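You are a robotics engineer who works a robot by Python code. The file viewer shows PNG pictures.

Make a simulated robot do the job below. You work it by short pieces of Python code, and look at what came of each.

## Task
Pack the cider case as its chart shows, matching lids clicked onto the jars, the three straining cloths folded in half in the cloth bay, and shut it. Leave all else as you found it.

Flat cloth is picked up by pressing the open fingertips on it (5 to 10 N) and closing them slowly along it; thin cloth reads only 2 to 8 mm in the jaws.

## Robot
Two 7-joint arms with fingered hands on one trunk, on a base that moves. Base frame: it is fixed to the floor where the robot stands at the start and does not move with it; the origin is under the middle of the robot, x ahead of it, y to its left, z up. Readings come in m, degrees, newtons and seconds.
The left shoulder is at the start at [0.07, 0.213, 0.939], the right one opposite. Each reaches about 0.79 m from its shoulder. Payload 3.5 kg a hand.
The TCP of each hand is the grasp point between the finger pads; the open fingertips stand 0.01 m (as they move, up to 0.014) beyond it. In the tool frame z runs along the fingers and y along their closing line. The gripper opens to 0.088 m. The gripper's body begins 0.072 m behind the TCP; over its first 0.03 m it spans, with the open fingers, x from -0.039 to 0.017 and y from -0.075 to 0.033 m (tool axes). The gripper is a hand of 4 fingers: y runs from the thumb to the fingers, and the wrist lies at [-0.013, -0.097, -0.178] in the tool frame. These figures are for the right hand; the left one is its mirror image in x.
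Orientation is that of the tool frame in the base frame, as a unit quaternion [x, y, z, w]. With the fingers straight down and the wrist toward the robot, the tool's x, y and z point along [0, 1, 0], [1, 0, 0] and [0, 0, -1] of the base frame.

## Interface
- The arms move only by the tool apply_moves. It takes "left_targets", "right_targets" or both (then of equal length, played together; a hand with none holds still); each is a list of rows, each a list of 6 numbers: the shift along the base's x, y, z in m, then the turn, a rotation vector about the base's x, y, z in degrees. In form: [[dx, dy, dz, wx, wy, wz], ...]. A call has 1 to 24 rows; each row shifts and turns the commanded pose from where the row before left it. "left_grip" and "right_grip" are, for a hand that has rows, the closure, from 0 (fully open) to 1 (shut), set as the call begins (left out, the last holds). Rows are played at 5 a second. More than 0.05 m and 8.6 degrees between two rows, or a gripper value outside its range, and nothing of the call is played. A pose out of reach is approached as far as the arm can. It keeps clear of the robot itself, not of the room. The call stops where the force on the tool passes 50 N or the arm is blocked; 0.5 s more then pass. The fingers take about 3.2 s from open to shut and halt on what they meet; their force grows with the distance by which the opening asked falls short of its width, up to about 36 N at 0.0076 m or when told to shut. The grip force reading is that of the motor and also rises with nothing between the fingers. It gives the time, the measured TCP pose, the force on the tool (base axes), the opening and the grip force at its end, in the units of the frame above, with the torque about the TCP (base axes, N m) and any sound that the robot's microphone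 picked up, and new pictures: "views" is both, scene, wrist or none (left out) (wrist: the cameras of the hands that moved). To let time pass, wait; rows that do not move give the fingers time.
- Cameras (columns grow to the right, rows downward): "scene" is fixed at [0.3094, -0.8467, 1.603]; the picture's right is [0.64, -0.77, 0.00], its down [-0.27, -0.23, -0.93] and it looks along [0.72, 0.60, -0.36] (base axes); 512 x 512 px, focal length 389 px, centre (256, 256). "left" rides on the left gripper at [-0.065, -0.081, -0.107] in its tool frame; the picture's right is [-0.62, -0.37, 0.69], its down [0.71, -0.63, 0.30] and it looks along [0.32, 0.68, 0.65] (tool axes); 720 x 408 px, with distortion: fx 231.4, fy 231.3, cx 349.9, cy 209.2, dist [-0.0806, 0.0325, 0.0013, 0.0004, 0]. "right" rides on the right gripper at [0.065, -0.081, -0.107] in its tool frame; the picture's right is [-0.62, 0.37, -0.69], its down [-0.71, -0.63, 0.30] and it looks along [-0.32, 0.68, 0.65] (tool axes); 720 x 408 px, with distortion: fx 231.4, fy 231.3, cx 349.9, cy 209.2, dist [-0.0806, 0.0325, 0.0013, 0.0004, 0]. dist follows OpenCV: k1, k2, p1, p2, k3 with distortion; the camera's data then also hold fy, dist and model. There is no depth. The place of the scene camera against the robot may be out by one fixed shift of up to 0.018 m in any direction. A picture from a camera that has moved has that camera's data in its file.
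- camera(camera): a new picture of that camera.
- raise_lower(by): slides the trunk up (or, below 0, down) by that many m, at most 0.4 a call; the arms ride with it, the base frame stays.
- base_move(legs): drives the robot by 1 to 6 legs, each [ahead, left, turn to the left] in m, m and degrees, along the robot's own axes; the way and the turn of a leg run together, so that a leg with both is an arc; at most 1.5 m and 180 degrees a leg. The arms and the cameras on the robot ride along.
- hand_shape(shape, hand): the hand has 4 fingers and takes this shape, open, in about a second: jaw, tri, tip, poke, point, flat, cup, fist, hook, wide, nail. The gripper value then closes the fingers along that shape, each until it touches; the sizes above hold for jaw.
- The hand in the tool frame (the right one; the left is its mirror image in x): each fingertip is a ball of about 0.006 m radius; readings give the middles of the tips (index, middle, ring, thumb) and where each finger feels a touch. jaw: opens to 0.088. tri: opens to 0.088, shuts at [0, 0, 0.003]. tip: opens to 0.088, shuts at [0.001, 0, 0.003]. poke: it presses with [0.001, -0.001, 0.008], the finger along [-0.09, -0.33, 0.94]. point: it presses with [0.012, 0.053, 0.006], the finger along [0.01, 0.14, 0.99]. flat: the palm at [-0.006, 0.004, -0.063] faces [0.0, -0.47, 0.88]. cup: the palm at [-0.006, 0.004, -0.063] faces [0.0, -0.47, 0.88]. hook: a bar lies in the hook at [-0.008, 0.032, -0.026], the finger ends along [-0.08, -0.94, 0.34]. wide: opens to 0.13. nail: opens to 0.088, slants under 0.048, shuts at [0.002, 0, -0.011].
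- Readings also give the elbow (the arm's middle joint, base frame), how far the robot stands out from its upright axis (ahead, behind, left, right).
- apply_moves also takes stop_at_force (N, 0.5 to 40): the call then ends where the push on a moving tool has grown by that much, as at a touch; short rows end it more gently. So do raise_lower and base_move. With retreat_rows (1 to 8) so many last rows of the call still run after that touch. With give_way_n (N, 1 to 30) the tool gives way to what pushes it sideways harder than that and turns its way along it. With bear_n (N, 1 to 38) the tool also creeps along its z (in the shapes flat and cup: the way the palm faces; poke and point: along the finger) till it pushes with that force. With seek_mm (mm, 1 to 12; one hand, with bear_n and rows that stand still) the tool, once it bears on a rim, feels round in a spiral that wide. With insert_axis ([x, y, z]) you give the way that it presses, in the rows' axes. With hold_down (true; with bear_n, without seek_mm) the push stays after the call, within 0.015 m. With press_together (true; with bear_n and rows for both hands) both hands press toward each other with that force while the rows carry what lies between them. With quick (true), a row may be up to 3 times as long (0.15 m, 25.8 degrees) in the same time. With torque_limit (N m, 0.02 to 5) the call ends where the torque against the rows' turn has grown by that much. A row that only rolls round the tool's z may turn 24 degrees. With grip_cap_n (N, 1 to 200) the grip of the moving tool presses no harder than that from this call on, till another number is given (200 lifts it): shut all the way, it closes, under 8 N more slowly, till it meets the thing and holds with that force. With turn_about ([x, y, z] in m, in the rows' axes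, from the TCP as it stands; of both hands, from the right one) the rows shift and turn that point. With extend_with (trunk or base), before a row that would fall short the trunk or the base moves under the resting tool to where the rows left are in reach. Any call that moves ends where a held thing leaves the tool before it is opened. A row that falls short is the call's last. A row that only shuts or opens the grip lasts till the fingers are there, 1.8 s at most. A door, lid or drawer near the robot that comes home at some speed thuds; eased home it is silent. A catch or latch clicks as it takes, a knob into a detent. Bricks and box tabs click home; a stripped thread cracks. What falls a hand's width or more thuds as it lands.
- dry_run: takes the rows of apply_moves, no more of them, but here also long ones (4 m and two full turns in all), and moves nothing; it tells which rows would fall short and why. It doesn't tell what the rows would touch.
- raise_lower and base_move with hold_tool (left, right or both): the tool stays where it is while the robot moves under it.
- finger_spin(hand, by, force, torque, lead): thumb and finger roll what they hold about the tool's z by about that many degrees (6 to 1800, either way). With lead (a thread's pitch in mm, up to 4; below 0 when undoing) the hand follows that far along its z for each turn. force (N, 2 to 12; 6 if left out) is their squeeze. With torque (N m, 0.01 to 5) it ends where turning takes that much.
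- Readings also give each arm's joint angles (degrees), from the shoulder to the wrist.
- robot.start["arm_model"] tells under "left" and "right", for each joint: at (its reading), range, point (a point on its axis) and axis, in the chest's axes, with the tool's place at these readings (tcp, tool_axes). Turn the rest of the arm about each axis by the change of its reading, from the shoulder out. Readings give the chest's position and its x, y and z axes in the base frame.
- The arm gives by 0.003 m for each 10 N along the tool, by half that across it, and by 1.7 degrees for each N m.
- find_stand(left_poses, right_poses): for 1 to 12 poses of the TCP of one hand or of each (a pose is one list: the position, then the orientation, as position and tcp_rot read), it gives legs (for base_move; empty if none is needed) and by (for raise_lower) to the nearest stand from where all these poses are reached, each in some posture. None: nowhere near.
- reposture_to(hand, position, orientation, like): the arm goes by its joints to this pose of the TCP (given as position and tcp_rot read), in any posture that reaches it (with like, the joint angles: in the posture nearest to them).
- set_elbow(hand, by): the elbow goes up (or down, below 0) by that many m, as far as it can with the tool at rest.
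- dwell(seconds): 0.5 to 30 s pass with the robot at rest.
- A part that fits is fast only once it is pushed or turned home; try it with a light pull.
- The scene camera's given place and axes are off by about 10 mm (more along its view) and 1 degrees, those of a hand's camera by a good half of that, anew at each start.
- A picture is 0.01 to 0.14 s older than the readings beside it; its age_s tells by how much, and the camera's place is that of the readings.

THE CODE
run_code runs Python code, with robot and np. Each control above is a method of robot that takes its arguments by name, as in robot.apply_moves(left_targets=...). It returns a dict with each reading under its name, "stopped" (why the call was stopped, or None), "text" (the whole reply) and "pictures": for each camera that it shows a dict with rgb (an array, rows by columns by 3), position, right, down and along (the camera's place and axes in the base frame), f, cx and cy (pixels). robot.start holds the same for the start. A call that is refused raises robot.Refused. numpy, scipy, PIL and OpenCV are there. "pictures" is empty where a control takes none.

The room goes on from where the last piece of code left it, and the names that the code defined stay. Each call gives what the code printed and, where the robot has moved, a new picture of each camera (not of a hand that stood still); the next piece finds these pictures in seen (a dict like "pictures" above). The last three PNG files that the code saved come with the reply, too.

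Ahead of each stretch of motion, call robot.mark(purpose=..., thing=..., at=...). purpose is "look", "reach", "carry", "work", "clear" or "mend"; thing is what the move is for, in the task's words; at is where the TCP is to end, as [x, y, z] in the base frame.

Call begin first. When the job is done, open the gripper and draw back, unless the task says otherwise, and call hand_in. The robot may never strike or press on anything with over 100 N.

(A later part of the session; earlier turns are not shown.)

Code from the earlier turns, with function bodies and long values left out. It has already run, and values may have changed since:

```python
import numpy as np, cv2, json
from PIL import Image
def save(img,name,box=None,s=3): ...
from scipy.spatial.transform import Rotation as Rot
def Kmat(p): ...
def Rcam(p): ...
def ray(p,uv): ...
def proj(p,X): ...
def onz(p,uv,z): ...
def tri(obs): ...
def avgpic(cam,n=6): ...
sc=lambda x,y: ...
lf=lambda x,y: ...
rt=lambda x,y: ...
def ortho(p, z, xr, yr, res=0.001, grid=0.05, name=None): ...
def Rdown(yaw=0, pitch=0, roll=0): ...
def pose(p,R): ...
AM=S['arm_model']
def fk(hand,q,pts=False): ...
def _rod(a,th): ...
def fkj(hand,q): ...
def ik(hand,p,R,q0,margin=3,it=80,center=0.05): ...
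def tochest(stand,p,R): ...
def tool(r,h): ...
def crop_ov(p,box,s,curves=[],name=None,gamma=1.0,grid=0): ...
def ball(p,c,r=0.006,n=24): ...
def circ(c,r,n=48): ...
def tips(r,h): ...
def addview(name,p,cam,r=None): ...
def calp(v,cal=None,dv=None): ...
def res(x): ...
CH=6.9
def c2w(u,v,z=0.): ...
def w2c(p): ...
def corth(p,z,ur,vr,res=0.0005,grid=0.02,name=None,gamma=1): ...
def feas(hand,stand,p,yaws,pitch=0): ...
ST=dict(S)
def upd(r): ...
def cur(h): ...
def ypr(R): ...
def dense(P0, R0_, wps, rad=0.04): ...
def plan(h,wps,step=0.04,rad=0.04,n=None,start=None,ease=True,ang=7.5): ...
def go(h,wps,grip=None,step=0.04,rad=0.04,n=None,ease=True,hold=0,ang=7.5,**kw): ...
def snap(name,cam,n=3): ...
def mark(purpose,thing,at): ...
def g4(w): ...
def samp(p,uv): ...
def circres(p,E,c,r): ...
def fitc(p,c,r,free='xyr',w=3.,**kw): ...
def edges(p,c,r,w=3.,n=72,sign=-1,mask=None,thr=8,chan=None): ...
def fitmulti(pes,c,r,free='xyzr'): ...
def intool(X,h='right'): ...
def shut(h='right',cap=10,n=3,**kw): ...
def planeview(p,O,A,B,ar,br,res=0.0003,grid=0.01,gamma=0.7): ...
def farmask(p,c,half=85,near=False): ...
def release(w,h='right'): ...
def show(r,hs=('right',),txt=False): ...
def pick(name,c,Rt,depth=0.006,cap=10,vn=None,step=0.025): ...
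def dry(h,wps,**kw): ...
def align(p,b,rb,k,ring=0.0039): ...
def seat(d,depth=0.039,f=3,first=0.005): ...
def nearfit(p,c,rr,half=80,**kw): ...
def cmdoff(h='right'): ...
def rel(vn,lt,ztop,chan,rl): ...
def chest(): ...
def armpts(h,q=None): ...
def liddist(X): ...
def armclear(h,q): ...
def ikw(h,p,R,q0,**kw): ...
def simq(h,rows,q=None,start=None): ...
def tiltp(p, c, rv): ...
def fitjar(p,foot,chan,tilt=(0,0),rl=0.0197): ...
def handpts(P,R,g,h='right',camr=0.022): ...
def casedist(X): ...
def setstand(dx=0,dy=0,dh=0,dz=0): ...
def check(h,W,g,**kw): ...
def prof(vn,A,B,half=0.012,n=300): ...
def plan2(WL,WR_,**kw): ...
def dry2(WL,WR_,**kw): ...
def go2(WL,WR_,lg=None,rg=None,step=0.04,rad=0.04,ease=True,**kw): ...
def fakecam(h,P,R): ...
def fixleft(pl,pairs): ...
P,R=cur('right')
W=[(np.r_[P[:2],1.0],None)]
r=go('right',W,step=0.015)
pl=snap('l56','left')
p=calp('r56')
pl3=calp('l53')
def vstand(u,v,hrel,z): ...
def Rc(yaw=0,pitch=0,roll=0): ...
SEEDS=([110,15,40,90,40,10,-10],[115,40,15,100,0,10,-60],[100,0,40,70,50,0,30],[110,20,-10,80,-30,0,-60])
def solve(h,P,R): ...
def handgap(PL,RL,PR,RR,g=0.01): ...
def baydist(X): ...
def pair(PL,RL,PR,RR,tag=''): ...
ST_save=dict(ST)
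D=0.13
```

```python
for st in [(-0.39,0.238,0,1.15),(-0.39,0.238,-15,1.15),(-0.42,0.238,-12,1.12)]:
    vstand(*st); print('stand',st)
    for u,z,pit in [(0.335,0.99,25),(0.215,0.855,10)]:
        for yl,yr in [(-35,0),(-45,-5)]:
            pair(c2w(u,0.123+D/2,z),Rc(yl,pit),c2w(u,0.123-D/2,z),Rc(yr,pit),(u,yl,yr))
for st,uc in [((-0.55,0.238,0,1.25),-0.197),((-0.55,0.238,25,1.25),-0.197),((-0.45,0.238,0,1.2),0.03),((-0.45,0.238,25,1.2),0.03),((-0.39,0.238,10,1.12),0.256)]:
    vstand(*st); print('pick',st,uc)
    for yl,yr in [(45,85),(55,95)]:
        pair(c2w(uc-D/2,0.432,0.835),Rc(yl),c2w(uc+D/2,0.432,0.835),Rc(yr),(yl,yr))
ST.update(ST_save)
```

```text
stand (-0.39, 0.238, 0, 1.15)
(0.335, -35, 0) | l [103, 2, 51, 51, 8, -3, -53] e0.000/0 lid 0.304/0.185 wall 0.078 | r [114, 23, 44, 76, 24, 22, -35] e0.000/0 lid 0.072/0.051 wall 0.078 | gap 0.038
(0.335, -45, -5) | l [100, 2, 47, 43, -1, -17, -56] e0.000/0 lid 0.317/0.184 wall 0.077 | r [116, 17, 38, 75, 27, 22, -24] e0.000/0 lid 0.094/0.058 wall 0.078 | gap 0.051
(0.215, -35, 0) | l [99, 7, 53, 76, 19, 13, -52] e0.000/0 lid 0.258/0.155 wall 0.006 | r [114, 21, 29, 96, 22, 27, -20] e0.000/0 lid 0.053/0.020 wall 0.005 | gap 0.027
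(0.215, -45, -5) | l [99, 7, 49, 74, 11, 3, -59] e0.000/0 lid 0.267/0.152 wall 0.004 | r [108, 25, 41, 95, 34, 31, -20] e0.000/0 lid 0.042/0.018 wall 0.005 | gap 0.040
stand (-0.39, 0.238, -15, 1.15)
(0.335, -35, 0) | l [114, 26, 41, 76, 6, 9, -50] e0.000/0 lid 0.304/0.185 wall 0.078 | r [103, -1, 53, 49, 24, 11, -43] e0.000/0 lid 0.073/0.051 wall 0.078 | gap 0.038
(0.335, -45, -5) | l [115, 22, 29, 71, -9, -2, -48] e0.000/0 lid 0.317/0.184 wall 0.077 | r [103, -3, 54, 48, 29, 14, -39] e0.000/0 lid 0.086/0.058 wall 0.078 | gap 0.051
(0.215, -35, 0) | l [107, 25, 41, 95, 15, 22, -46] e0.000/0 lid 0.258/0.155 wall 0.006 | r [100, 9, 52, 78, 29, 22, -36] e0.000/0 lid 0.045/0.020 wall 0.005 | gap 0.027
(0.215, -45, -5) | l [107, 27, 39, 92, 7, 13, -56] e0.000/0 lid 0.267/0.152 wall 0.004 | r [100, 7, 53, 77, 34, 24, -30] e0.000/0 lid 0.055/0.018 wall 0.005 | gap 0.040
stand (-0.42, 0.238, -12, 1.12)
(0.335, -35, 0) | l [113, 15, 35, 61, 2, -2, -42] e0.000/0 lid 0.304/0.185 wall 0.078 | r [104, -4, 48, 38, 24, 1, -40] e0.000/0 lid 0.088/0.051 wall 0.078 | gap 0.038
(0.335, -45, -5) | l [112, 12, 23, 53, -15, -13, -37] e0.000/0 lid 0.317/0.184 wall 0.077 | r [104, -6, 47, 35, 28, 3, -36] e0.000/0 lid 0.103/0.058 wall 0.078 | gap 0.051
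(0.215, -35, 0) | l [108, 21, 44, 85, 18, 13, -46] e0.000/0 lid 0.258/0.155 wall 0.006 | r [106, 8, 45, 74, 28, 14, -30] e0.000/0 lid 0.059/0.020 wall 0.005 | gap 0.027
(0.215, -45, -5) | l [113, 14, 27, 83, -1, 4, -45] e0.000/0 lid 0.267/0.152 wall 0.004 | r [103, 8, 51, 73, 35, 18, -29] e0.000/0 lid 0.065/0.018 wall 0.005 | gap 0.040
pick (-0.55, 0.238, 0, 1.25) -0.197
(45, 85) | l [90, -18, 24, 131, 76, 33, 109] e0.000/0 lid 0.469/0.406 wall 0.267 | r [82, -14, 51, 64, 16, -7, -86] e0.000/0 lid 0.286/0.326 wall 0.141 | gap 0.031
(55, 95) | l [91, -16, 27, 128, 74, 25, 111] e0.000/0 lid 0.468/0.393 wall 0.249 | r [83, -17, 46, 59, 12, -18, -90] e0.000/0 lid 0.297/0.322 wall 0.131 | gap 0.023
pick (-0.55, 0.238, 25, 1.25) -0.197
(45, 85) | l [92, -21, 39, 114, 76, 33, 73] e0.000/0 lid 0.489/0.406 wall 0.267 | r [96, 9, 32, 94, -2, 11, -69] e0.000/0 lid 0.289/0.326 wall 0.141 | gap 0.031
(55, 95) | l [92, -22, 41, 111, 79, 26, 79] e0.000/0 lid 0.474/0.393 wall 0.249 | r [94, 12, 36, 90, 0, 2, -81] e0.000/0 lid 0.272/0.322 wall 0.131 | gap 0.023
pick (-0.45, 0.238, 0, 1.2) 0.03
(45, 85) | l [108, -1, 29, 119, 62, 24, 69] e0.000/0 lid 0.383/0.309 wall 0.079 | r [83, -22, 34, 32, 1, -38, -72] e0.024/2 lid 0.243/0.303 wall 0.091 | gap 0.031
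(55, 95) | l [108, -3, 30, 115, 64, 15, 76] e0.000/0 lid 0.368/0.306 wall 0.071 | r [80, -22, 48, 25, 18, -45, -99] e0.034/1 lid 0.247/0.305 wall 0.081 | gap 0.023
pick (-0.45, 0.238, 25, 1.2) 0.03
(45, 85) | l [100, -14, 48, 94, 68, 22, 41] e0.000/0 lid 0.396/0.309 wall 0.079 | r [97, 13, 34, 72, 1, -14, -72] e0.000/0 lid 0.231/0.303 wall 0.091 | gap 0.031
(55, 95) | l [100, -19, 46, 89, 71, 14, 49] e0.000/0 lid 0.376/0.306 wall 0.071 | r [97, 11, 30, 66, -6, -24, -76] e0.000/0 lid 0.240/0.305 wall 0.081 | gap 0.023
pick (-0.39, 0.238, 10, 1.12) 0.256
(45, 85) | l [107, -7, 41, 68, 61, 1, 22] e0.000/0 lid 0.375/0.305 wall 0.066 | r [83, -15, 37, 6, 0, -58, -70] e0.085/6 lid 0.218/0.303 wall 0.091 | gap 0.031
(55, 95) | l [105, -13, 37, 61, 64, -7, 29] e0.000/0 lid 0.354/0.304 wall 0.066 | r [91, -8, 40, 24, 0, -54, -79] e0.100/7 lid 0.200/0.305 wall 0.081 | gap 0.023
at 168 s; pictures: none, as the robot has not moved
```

```python
print(w2c(ST['chest position']))
for st in [(-0.5175,0.223,-1,1.25),(-0.58,0.223,-1,1.22),(-0.62,0.223,-1,1.18)]:
    vstand(*st); print(st)
    for u,z,pit in [(-0.075,1.0,0),(-0.17,0.91,0),(-0.26,0.845,0)]:
        q,ep,er=solve('right',c2w(u,0.17,z),Rc(0,pit)); print('  ',u,np.round(q),round(ep,3))
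    pair(c2w(-0.25,0.235,0.835),Rc(-45),c2w(-0.25,0.105,0.835),Rc(-5))
ST.update(ST_save)
```

```text
[-0.5173  0.2245  1.1176]
(-0.5175, 0.223, -1, 1.25)
   -0.075 [123.   5.  51. 122.  57.  23.  21.] 0.0
   -0.17 [109. -14.  45. 131.  69.  40.  54.] 0.0
   -0.26 [ 89. -22.  39. 129.  83.  48.  71.] 0.014
 | l [85, 13, 33, 130, -2, 63, -66] e0.000/0 lid 0.412/0.298 wall 0.193 | r [52, 42, 65, 136, 15, 94, -54] e0.000/0 lid 0.292/0.219 wall 0.215 | gap 0.031
(-0.58, 0.223, -1, 1.22)
   -0.075 [124.   8.  51. 109.  53.  15.   6.] 0.0
   -0.17 [113.  -1.  48. 124.  60.  34.  30.] 0.0
   -0.26 [100. -21.  41. 129.  76.  44.  65.] 0.0
 | l [92, 20, 44, 127, 16, 50, -58] e0.000/0 lid 0.412/0.298 wall 0.193 | r [98, -13, 32, 132, 72, 52, 65] e0.000/0 lid 0.292/0.219 wall 0.215 | gap 0.031
(-0.62, 0.223, -1, 1.18)
   -0.075 [126.   8.  52.  99.  51.   6.  -2.] 0.0
   -0.17 [119.   5.  50. 119.  56.  26.  19.] 0.0
   -0.26 [110. -11.  46. 130.  67.  39.  48.] 0.0
 | l [101, 22, 47, 126, 23, 40, -51] e0.000/0 lid 0.412/0.298 wall 0.193 | r [109, -2, 37, 133, 62, 46, 45] e0.000/0 lid 0.307/0.219 wall 0.215 | gap 0.031
at 168 s; pictures: none, as the robot has not moved
```

```python
mark('mend','green straining cloth',c2w(-0.26,0.17,0.842))
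r=upd(robot.raise_lower(by=0.08))
r=upd(robot.base_move(legs=[[-0.085,0.01,0.0]])); print(ST['robot x, y, heading'],w2c(ST['chest position']))
W=[(c2w(-0.075,0.17,1.01),Rc(0))]; assert dry('right',W,step=0.03,ang=6)
r=go('right',W,step=0.03,ang=6); show(r)
upd(robot.dwell(seconds=1.0))
p=snap('r57','right',1); pl=snap('l57','left',1); s=snap('s57','scene',1)
crop_ov(pl,(280,0,500,160),4,[],'a.png',1.4,20)
crop_ov(s,(0,290,130,440),7,[],'b.png',1.0,20);
```

```text
[0.1373, 0.2531, 5.5] [-0.6044  0.2362  1.1971]
t 175.2 stopped: None | {}
  right [0.6731 0.2521 1.0099] ypr [ 6.6  0.1 -0.1] F [-0.2, 0.0, 0.0] M [0.0, -0.01, 0.05] gap 0.0017 gf 25.1 q [126.8, 11.5, 52.4, 105.6, 52.9, 9.9, 0.3] {}
at 177 s; pictures: scene, right, left, a.png, b.png
```

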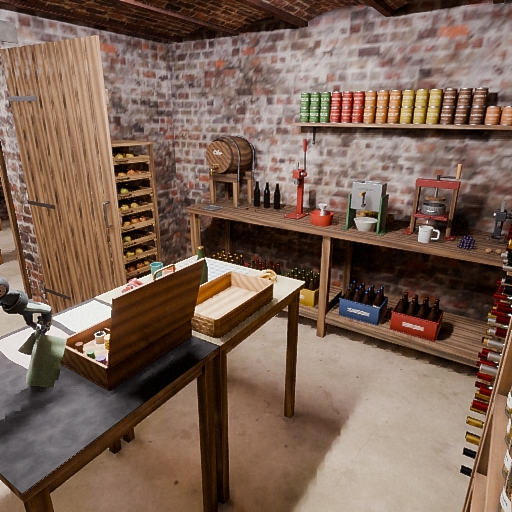

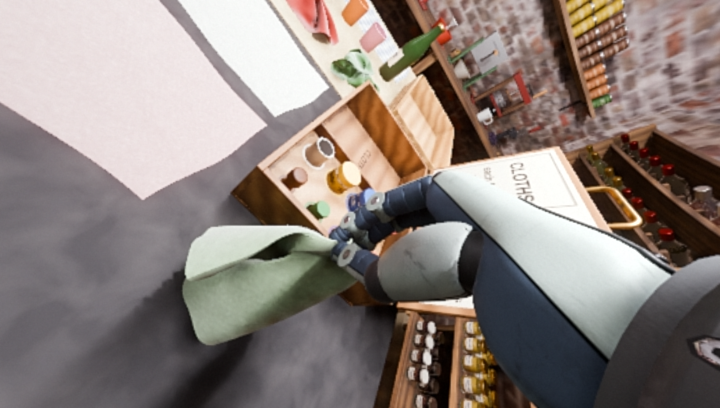

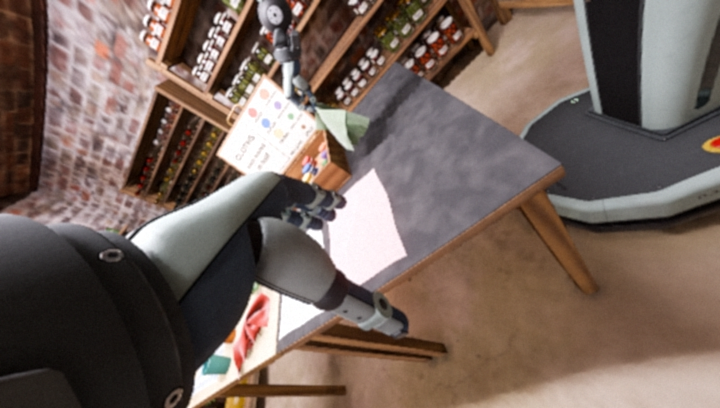

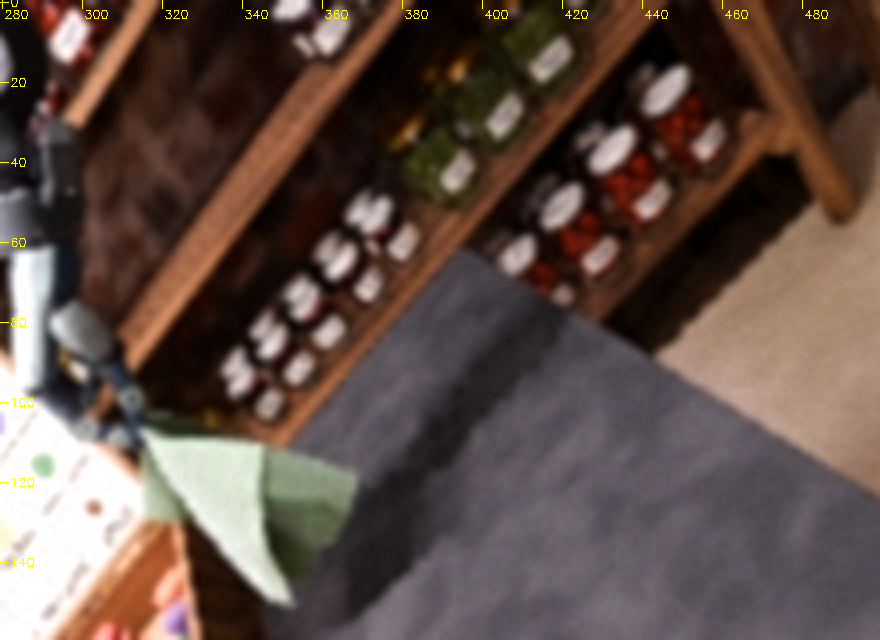

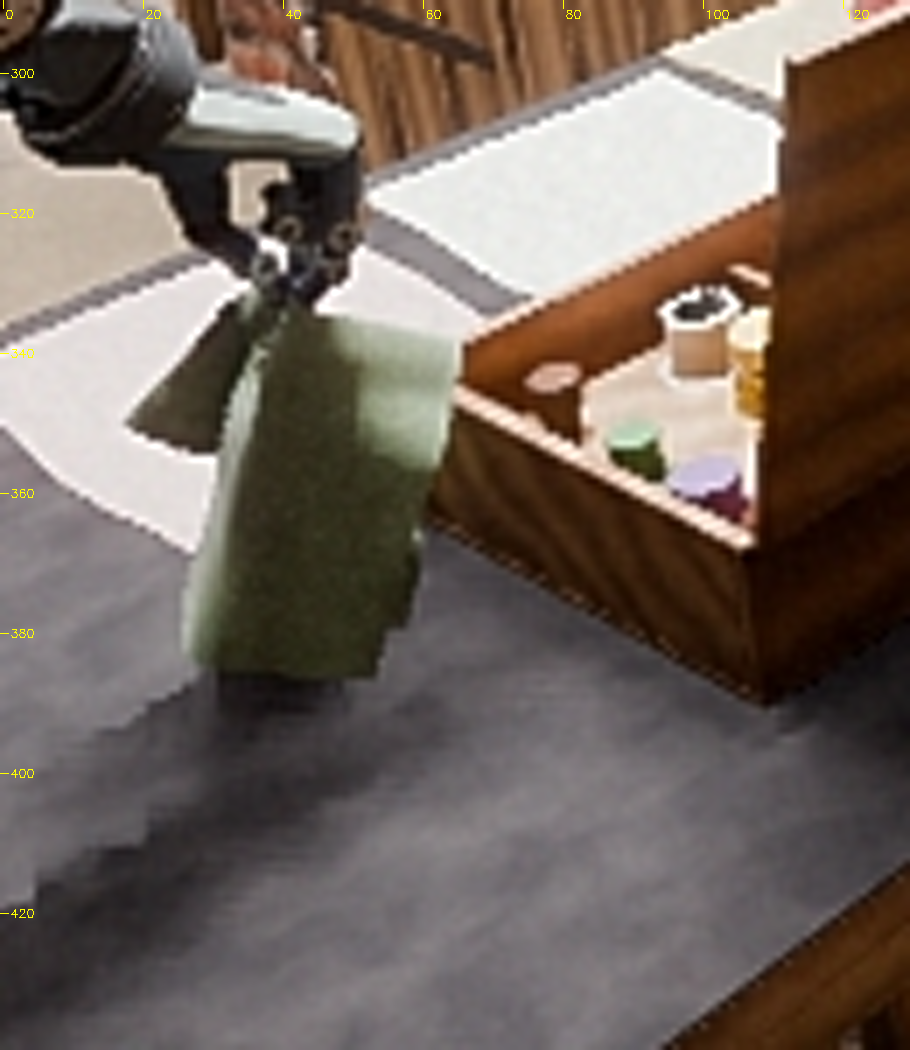

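```python
W=[(c2w(-0.085,0.17,0.965),Rc(0)),(c2w(-0.20,0.17,0.865),Rc(0)),(c2w(-0.265,0.17,0.845),Rc(0))]
assert dry('right',W,step=0.015)
r=go('right',W,step=0.015); show(r)
upd(robot.dwell(seconds=0.5))
p=snap('r58','right',1); pl=snap('l58','left',1); s=snap('s58','scene',1)
crop_ov(pl,(340,50,520,200),6,[],'a.png',1.4,20)
crop_ov(s,(0,340,110,450),8,[],'b.png',1.0,20);
```

```text
t 182.0 stopped: None | {}
  right [0.4841 0.2299 0.8456] ypr [ 7.1 -0.2  0. ] F [0.2, 0.3, 0.1] M [-0.03, 0.02, 0.03] gap 0.0017 gf 24.9 q [104.8, -13.6, 43.5, 132.6, 73.6, 43.9, 57.8] {}
at 183 s; pictures: scene, right, a.png, b.png
```

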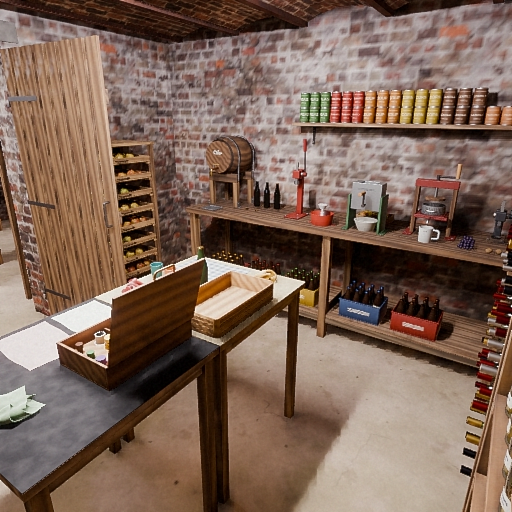

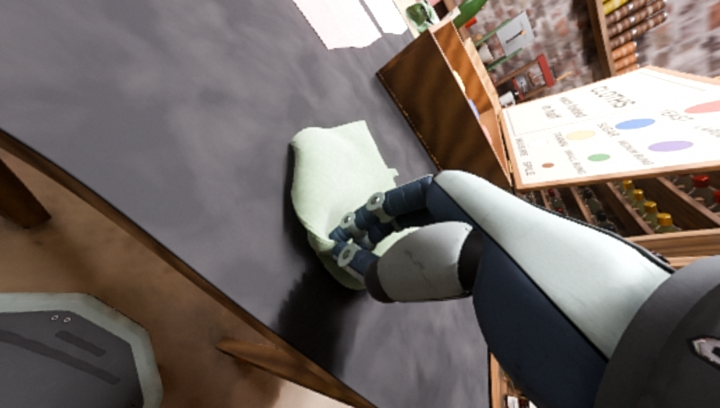

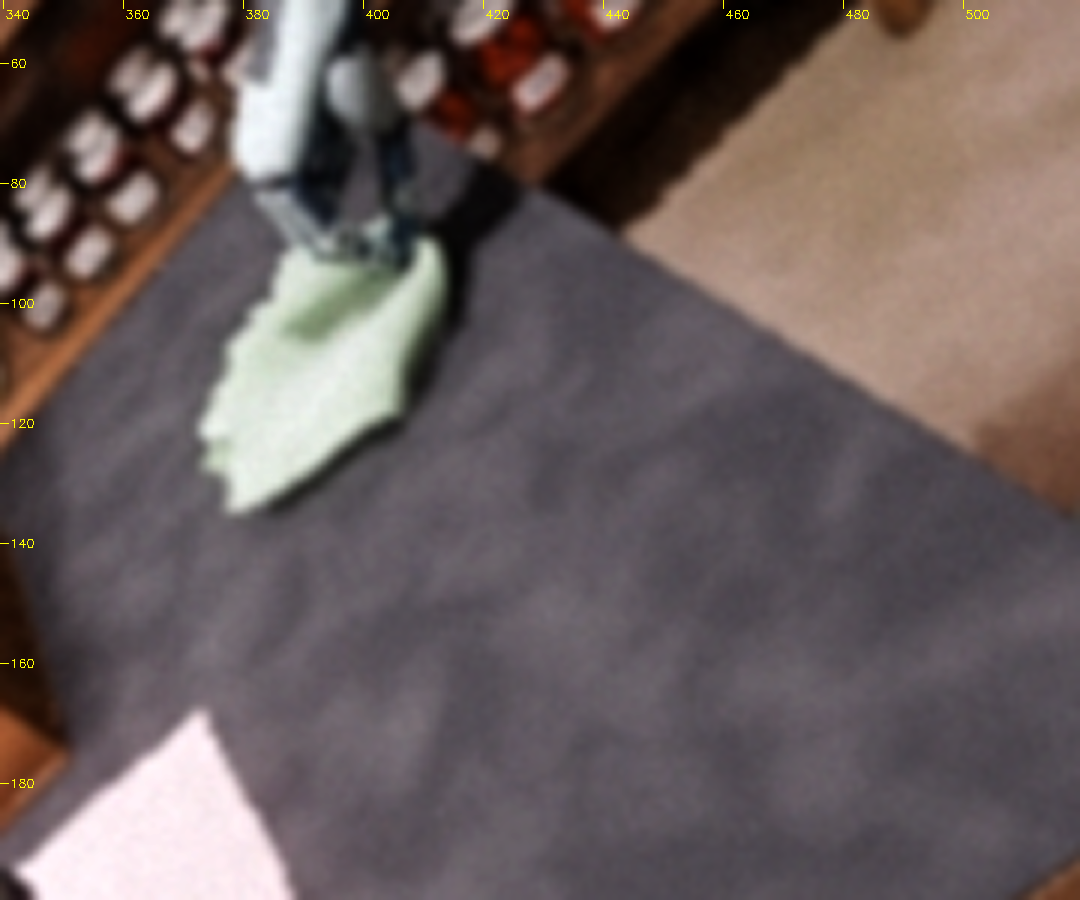

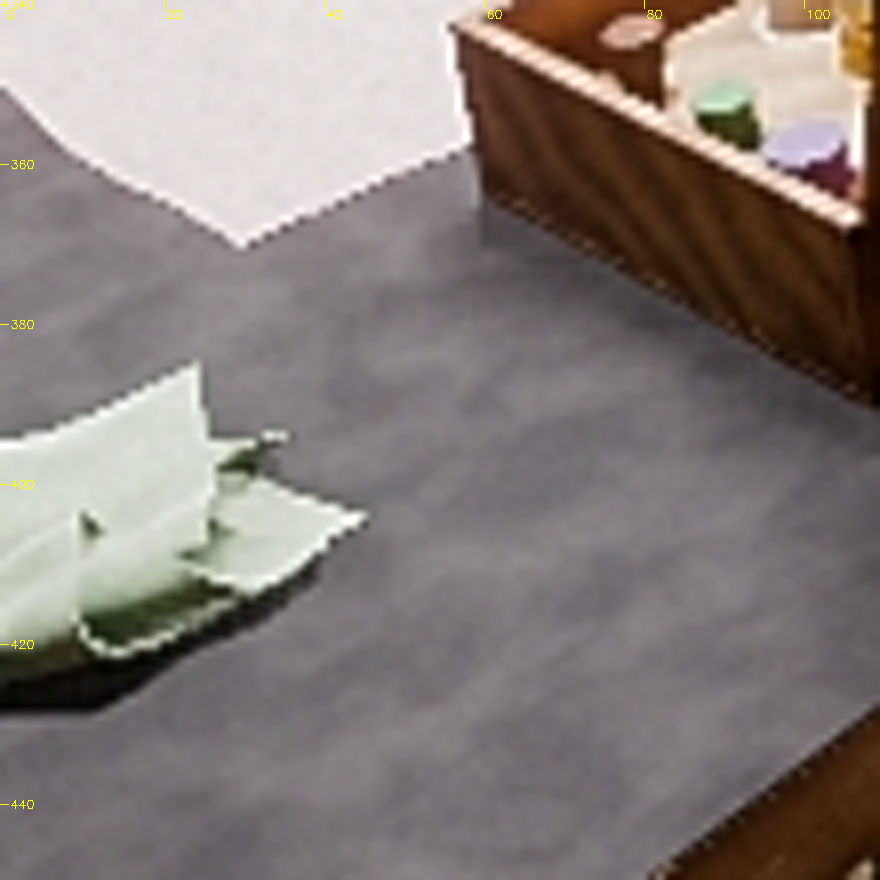

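```python
mark('mend','green straining cloth',c2w(-0.17,0.04,0.97))
r=release(0.03); show(r)
P,R=cur('right')
WR_=[(P+[0.01,0,0.06],None),(c2w(-0.17,0.04,0.97),Rc(10))]
WL=[(c2w(-0.17,0.32,0.97),Rc(-25))]
assert dry2(WL,WR_)
r=go2(WL,WR_,lg=g4(0.04),rg=g4(0.04)); show(r,('left','right'))
p=snap('r59','right',2); pl=snap('l59','left',2); s=snap('s59','scene',2)
Image.fromarray(np.hstack([corth(q,0.832,(-0.32,-0.04),(0.04,0.32),0.0005,0.02,gamma=1.8) for q in (p,pl,s)])).save('a.png')
```

```text
t 183.8 stopped: None | {}
  right [0.4843 0.23   0.8456] ypr [ 7.  -0.1 -0.1] F [0.3, 0.3, 0.2] M [-0.04, 0.06, 0.0] gap 0.03 gf 0.1 q [104.8, -13.6, 43.5, 132.5, 73.6, 43.7, 57.8] {'right_mean force': [0.28, 0.19, 0.11]}
t 187.4 stopped: None | {}
  left [0.5585 0.3908 0.9698] ypr [-18.2  -0.3  -0.1] F [0.4, -0.4, 0.0] M [0.06, 0.03, 0.01] gap 0.0398 gf 0.1 q [125.6, 31.8, 49.6, 131.8, 42.1, 24.2, -23.7] {}
  right [0.5928 0.1123 0.9691] ypr [17.   0.1  0.2] F [0.2, -0.2, 0.3] M [0.03, 0.05, 0.03] gap 0.0385 gf 0.1 q [131.3, 45.8, 40.8, 134.8, 44.3, 26.0, -24.4] {}
at 187 s; pictures: scene, right, left, a.png
```

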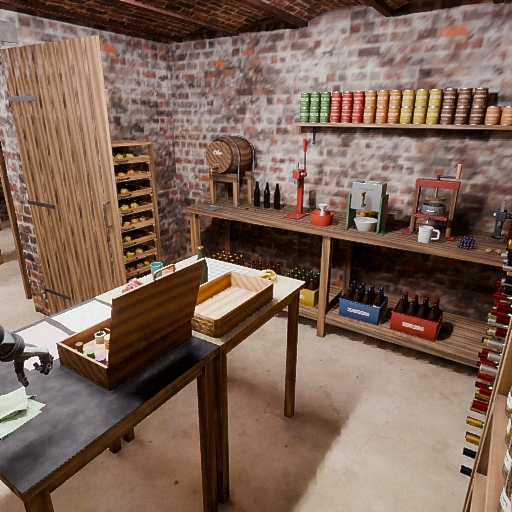

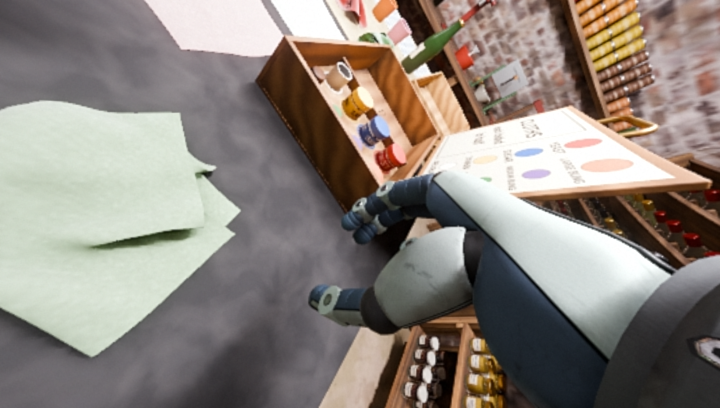

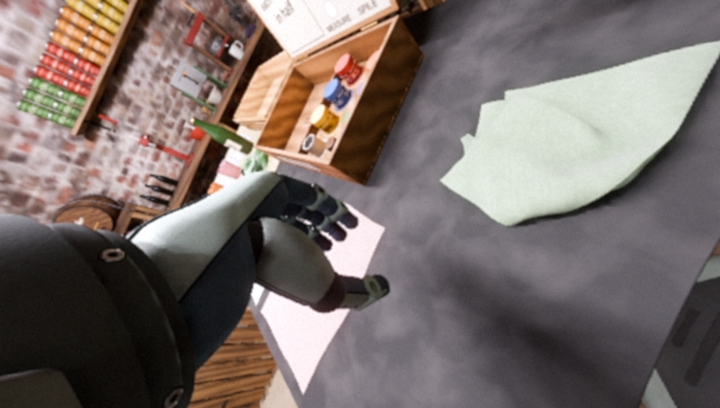

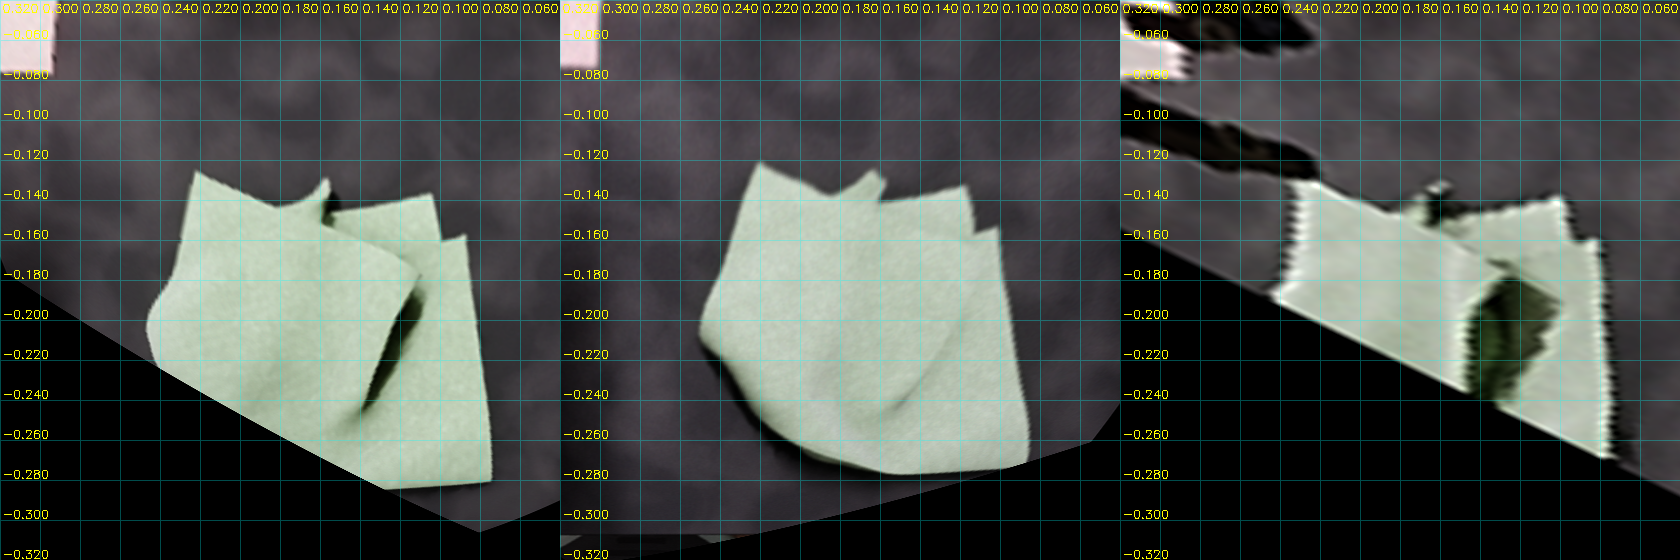

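```python
def enh(p,lo=None,hi=None,sig=0.8):
    q=dict(p); g=cv2.GaussianBlur(p['rgb'].astype(np.float32),(0,0),sig).mean(2)
    hp=g-cv2.GaussianBlur(g,(0,0),6); o=np.clip(128+hp*9+(g-190)*1.2,0,255).astype(np.uint8); q['rgb']=np.dstack([o]*3); return q
p=snap('r59','right',10); pl=snap('l59','left',10); s=snap('s59','scene',6)
crop_ov(enh(p),(0,90,260,370),4,[],'a.png',1,20)
crop_ov(enh(pl),(430,30,720,240),4,[],'b.png',1,20)
crop_ov(s,(0,375,60,445),14,[],'c.png',1.8,10);
```

```text
at 187 s; pictures: a.png, b.png, c.png
```

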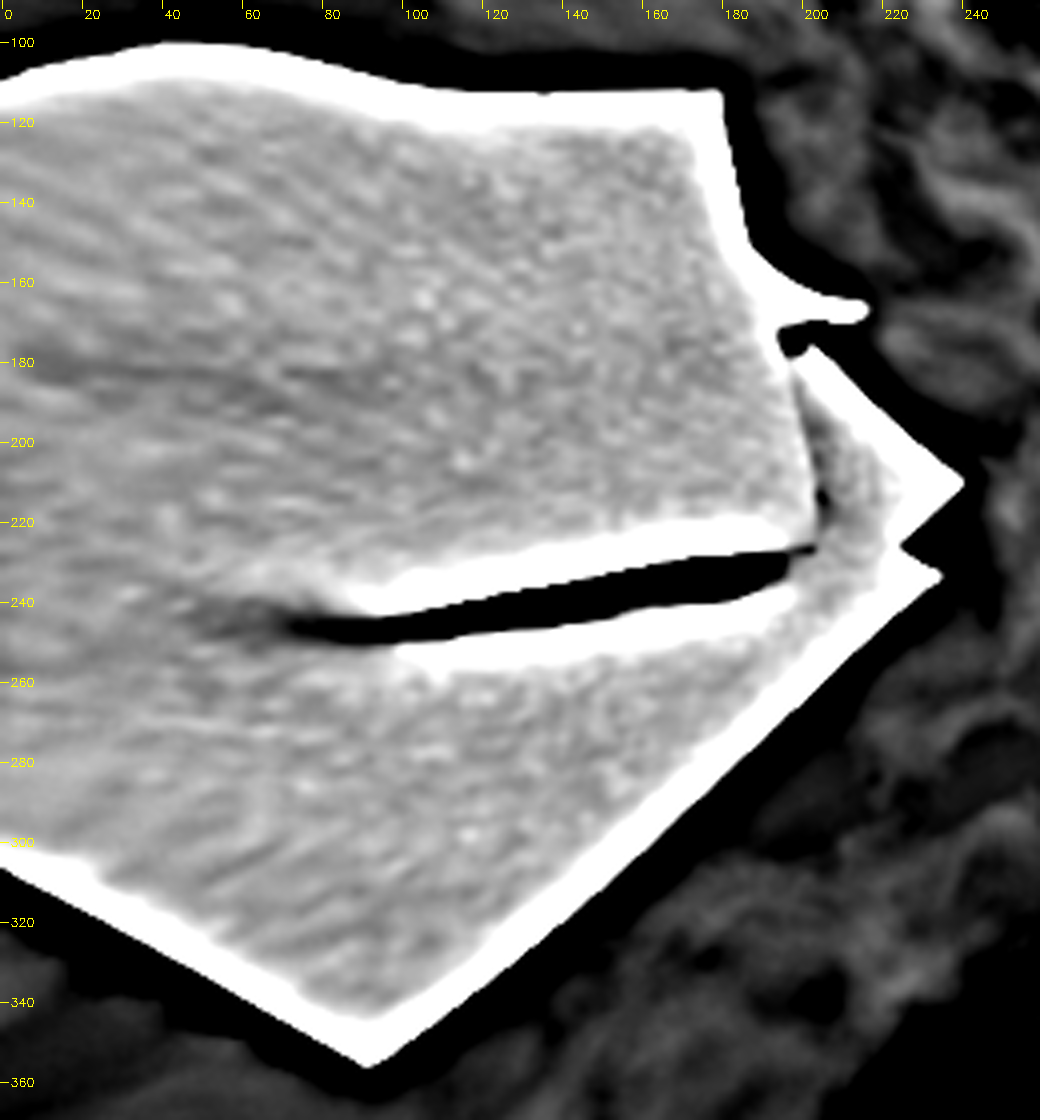

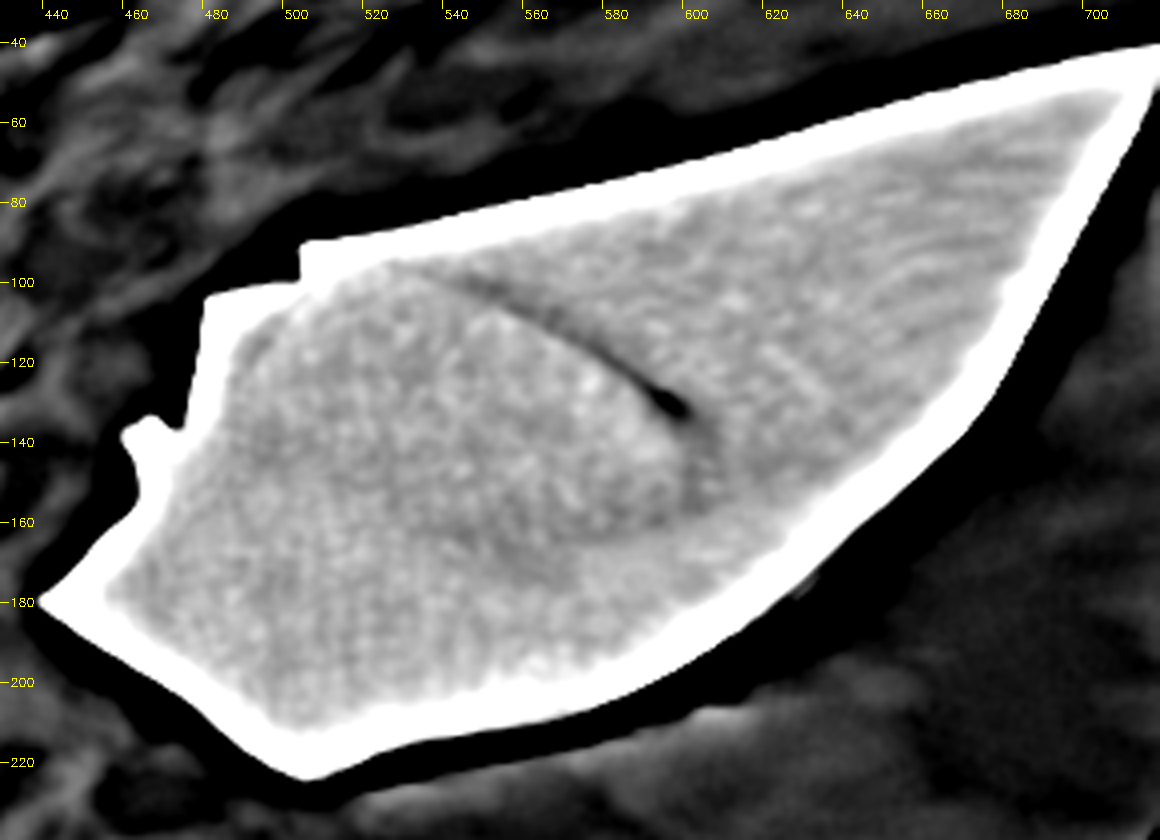

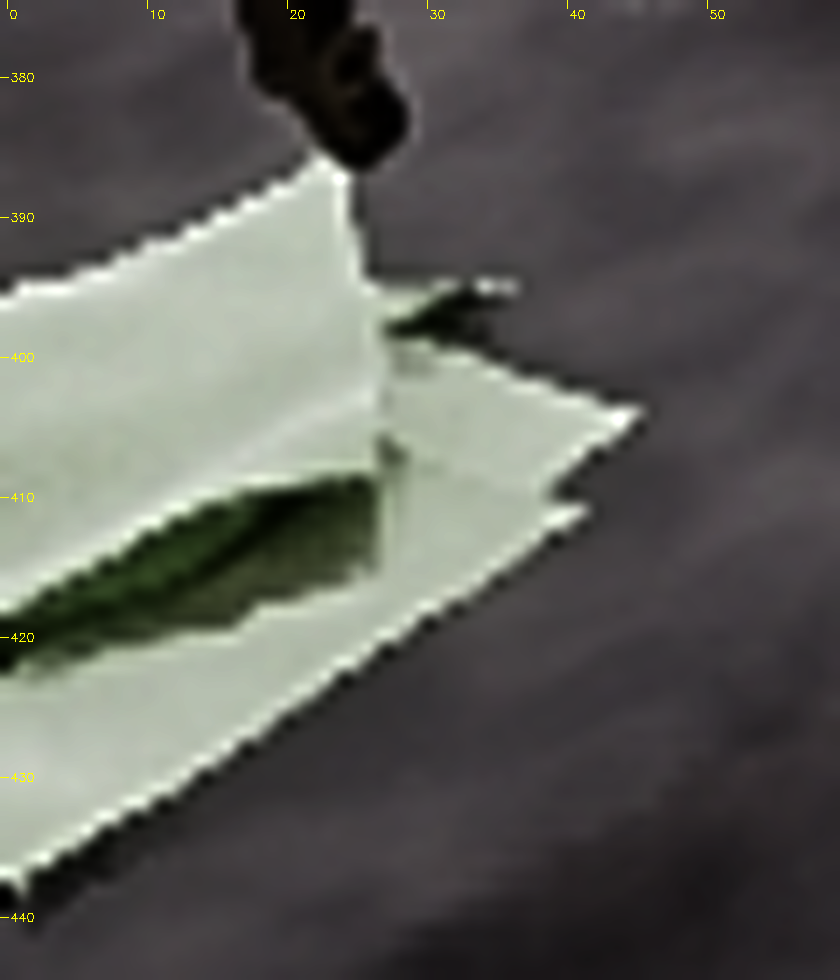

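```python
GL=c2w(-0.138,0.208,0.835); GR=c2w(-0.162,0.089,0.835); RL=Rc(-42); RR=Rc(3)
print('gap',handgap(GL,RL,GR,RR,0.03))
mark('mend','green straining cloth',GR)
r=upd(robot.hand_shape(shape='tri',hand='left'))
WL=[(GL+[0,0.004,0.06],RL),(GL+[0,0,0.04],RL)]; WR_=[(GR+[0,-0.004,0.06],RR),(GR+[0,0,0.04],RR)]
print(dry2(WL+[(GL,RL)],WR_+[(GR,RR)]))
```

```text
gap 0.020514781419392572
True
at 188 s; pictures: scene, left
```

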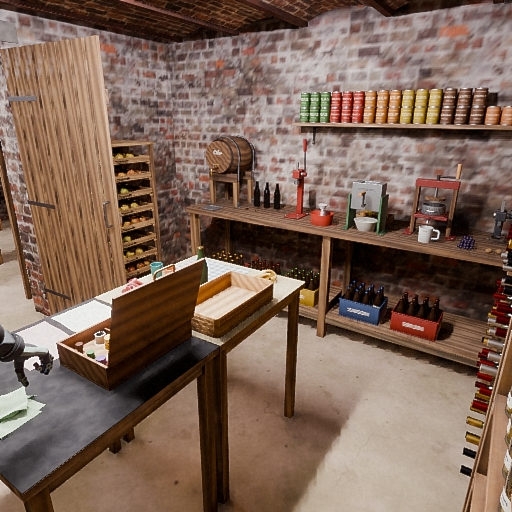

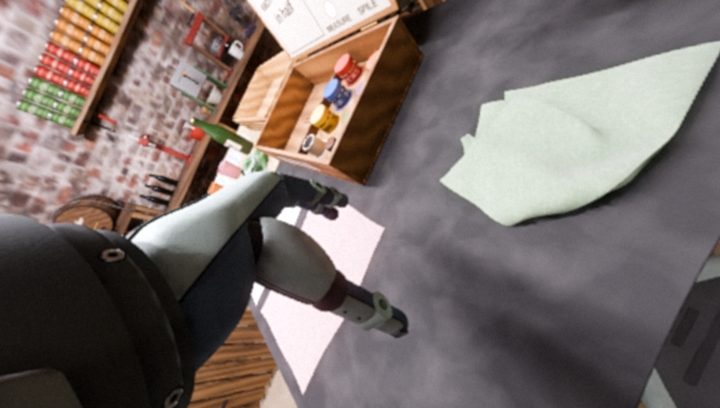

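```python
r=go2(WL,WR_,lg=g4(0.032),rg=g4(0.03),step=0.02); show(r,('left','right')); print(ST['left_fingertips'],ST['right_fingertips'])
p=snap('r60','right',3); pl=snap('l60','left',3)
def foot(h,z=0.827): 
    T_=tips(ST,h)[[0,1,3]].copy(); T_[:,2]=z; return [(circ(t,0.005,16),(255,0,0)) for t in T_]
a=crop_ov(p,(140,140,420,400),3,foot('right')+foot('left'),None,1.5,20); b=crop_ov(pl,(300,140,580,400),3,foot('left')+foot('right'),None,1.5,20)
Image.fromarray(np.hstack([b,a])).save('a.png')
```

```text
t 190.7 stopped: None | {}
  left [0.6053 0.2833 0.8751] ypr [-34.9  -0.1   0.1] F [0.5, -0.3, -0.1] M [0.05, 0.05, -0.01] gap 0.0315 gf 0.0 q [105.0, 13.6, 50.2, 107.2, 26.2, 23.5, -45.5] {}
  right [0.5943 0.1618 0.8749] ypr [10.1 -0.1  0.1] F [-0.3, 0.1, 0.3] M [-0.02, 0.0, 0.0] gap 0.0318 gf 0.1 q [111.2, 26.2, 41.9, 125.4, 44.1, 41.2, -6.5] {}
[[-0.0081, 0.021, 0.0029], [0.0079, 0.0226, 0.0024], [0.0209, -0.0056, -0.046], [-0.0003, -0.0226, 0.0032]] [[0.007, 0.021, 0.0033], [-0.0077, 0.0213, 0.0039], [-0.0212, -0.006, -0.0476], [-0.0004, -0.0218, 0.0021]]
at 191 s; pictures: scene, right, left, a.png
```

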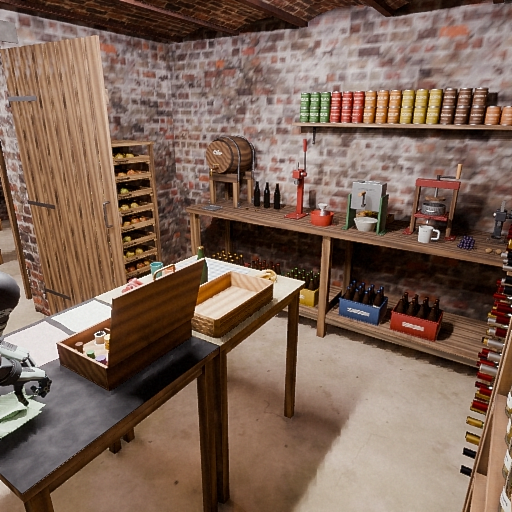

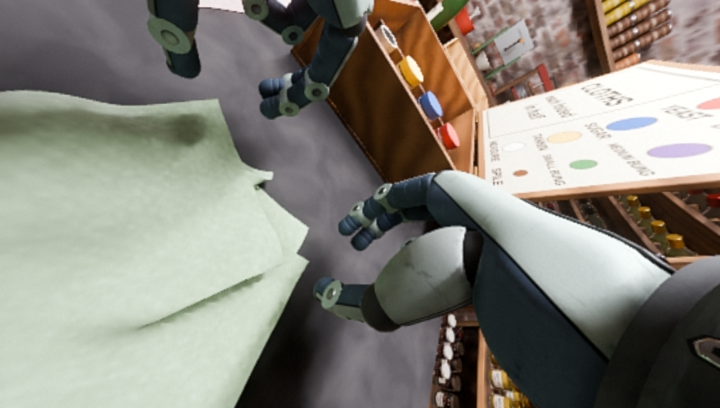

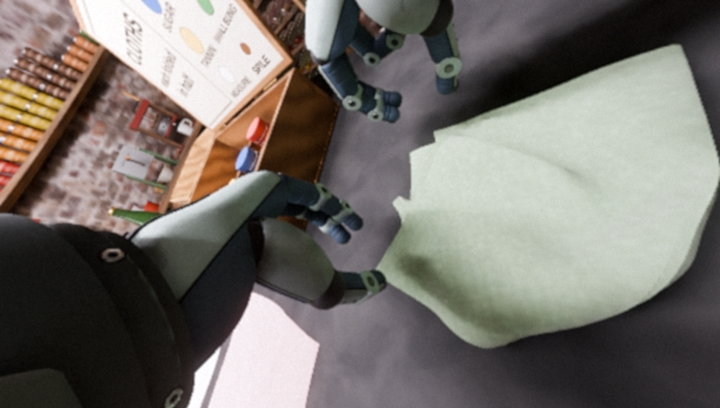

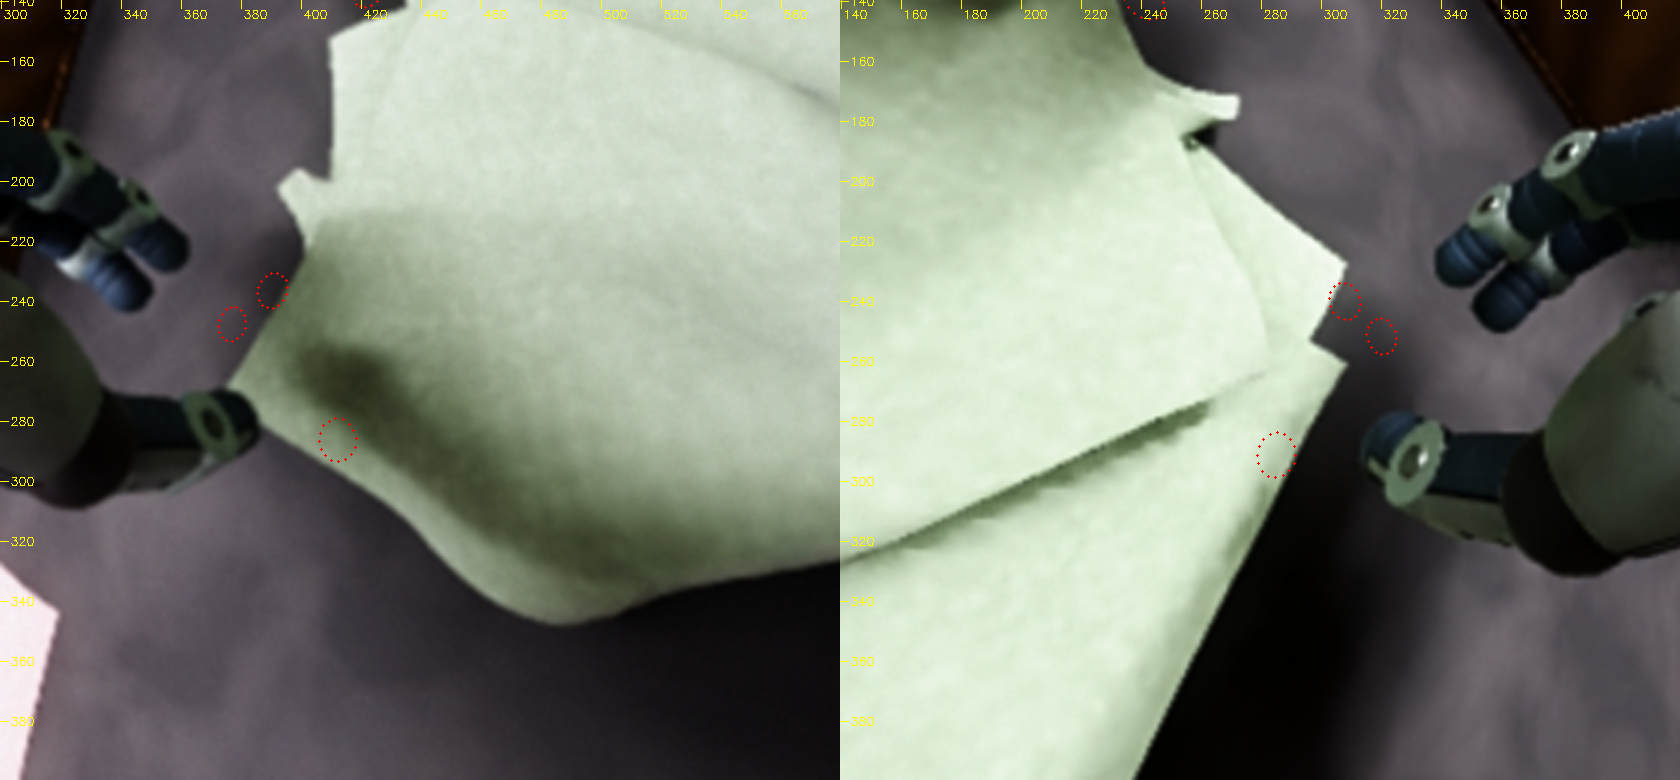

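```python
print([k for k in ST.keys()])
for h in ('left','right'): print(h, np.round(w2c(cur(h)[0]),4), ST[h+'_joint angles'])
```

```text
['stopped', 'text', 'time', 'left_position', 'left_tcp_rot', 'left_ft_force', 'left_moment', 'left_finger_gap', 'left_finger_force', 'left_shape', 'left_fingertips', 'left_joint angles', 'left_elbow', 'right_position', 'right_tcp_rot', 'right_ft_force', 'right_moment', 'right_finger_gap', 'right_finger_force', 'right_shape', 'right_fingertips', 'right_joint angles', 'right_elbow', 'trunk travel left (down, up)', 'robot x, y, heading', 'stands out', 'chest position', 'chest axes', 'pictures', 'arm_model', "right joints allow a turn about the tool's z of", 'left_mean force', 'right_mean force', 'right_touch', 'stopped in row 8 (right hand)', 'stopped in row 9 (right hand)', 'right hand out of reach, approached as far as the arm can', 'stopped in row 7 (right hand)', 'heard', 'stopped in row 4 (right hand)', "left joints allow a turn about the tool's z of", 'stopped in row 5 (right hand)']
left [-0.1377  0.2083  0.8751] [105.0, 13.6, 50.2, 107.2, 26.2, 23.5, -45.5]
right [-0.1632  0.089   0.8749] [111.2, 26.2, 41.9, 125.4, 44.1, 41.2, -6.5]
at 191 s; pictures: none, as the robot has not moved
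```

```python
pl=snap('l61','left'); pr=snap('r61','right'); 
crop_ov(pl,(0,0,720,408),1.5,foot('left'),'a.png'); crop_ov(pr,(0,0,720,408),1.5,foot('right'),'b.png')
ps=robot.camera(camera='scene')['pictures']['scene']; Image.fromarray(ps['rgb']).resize((1024,1024),Image.BICUBIC).save('c.png')
```

```text
at 191 s; pictures: a.png, b.png, c.png
```

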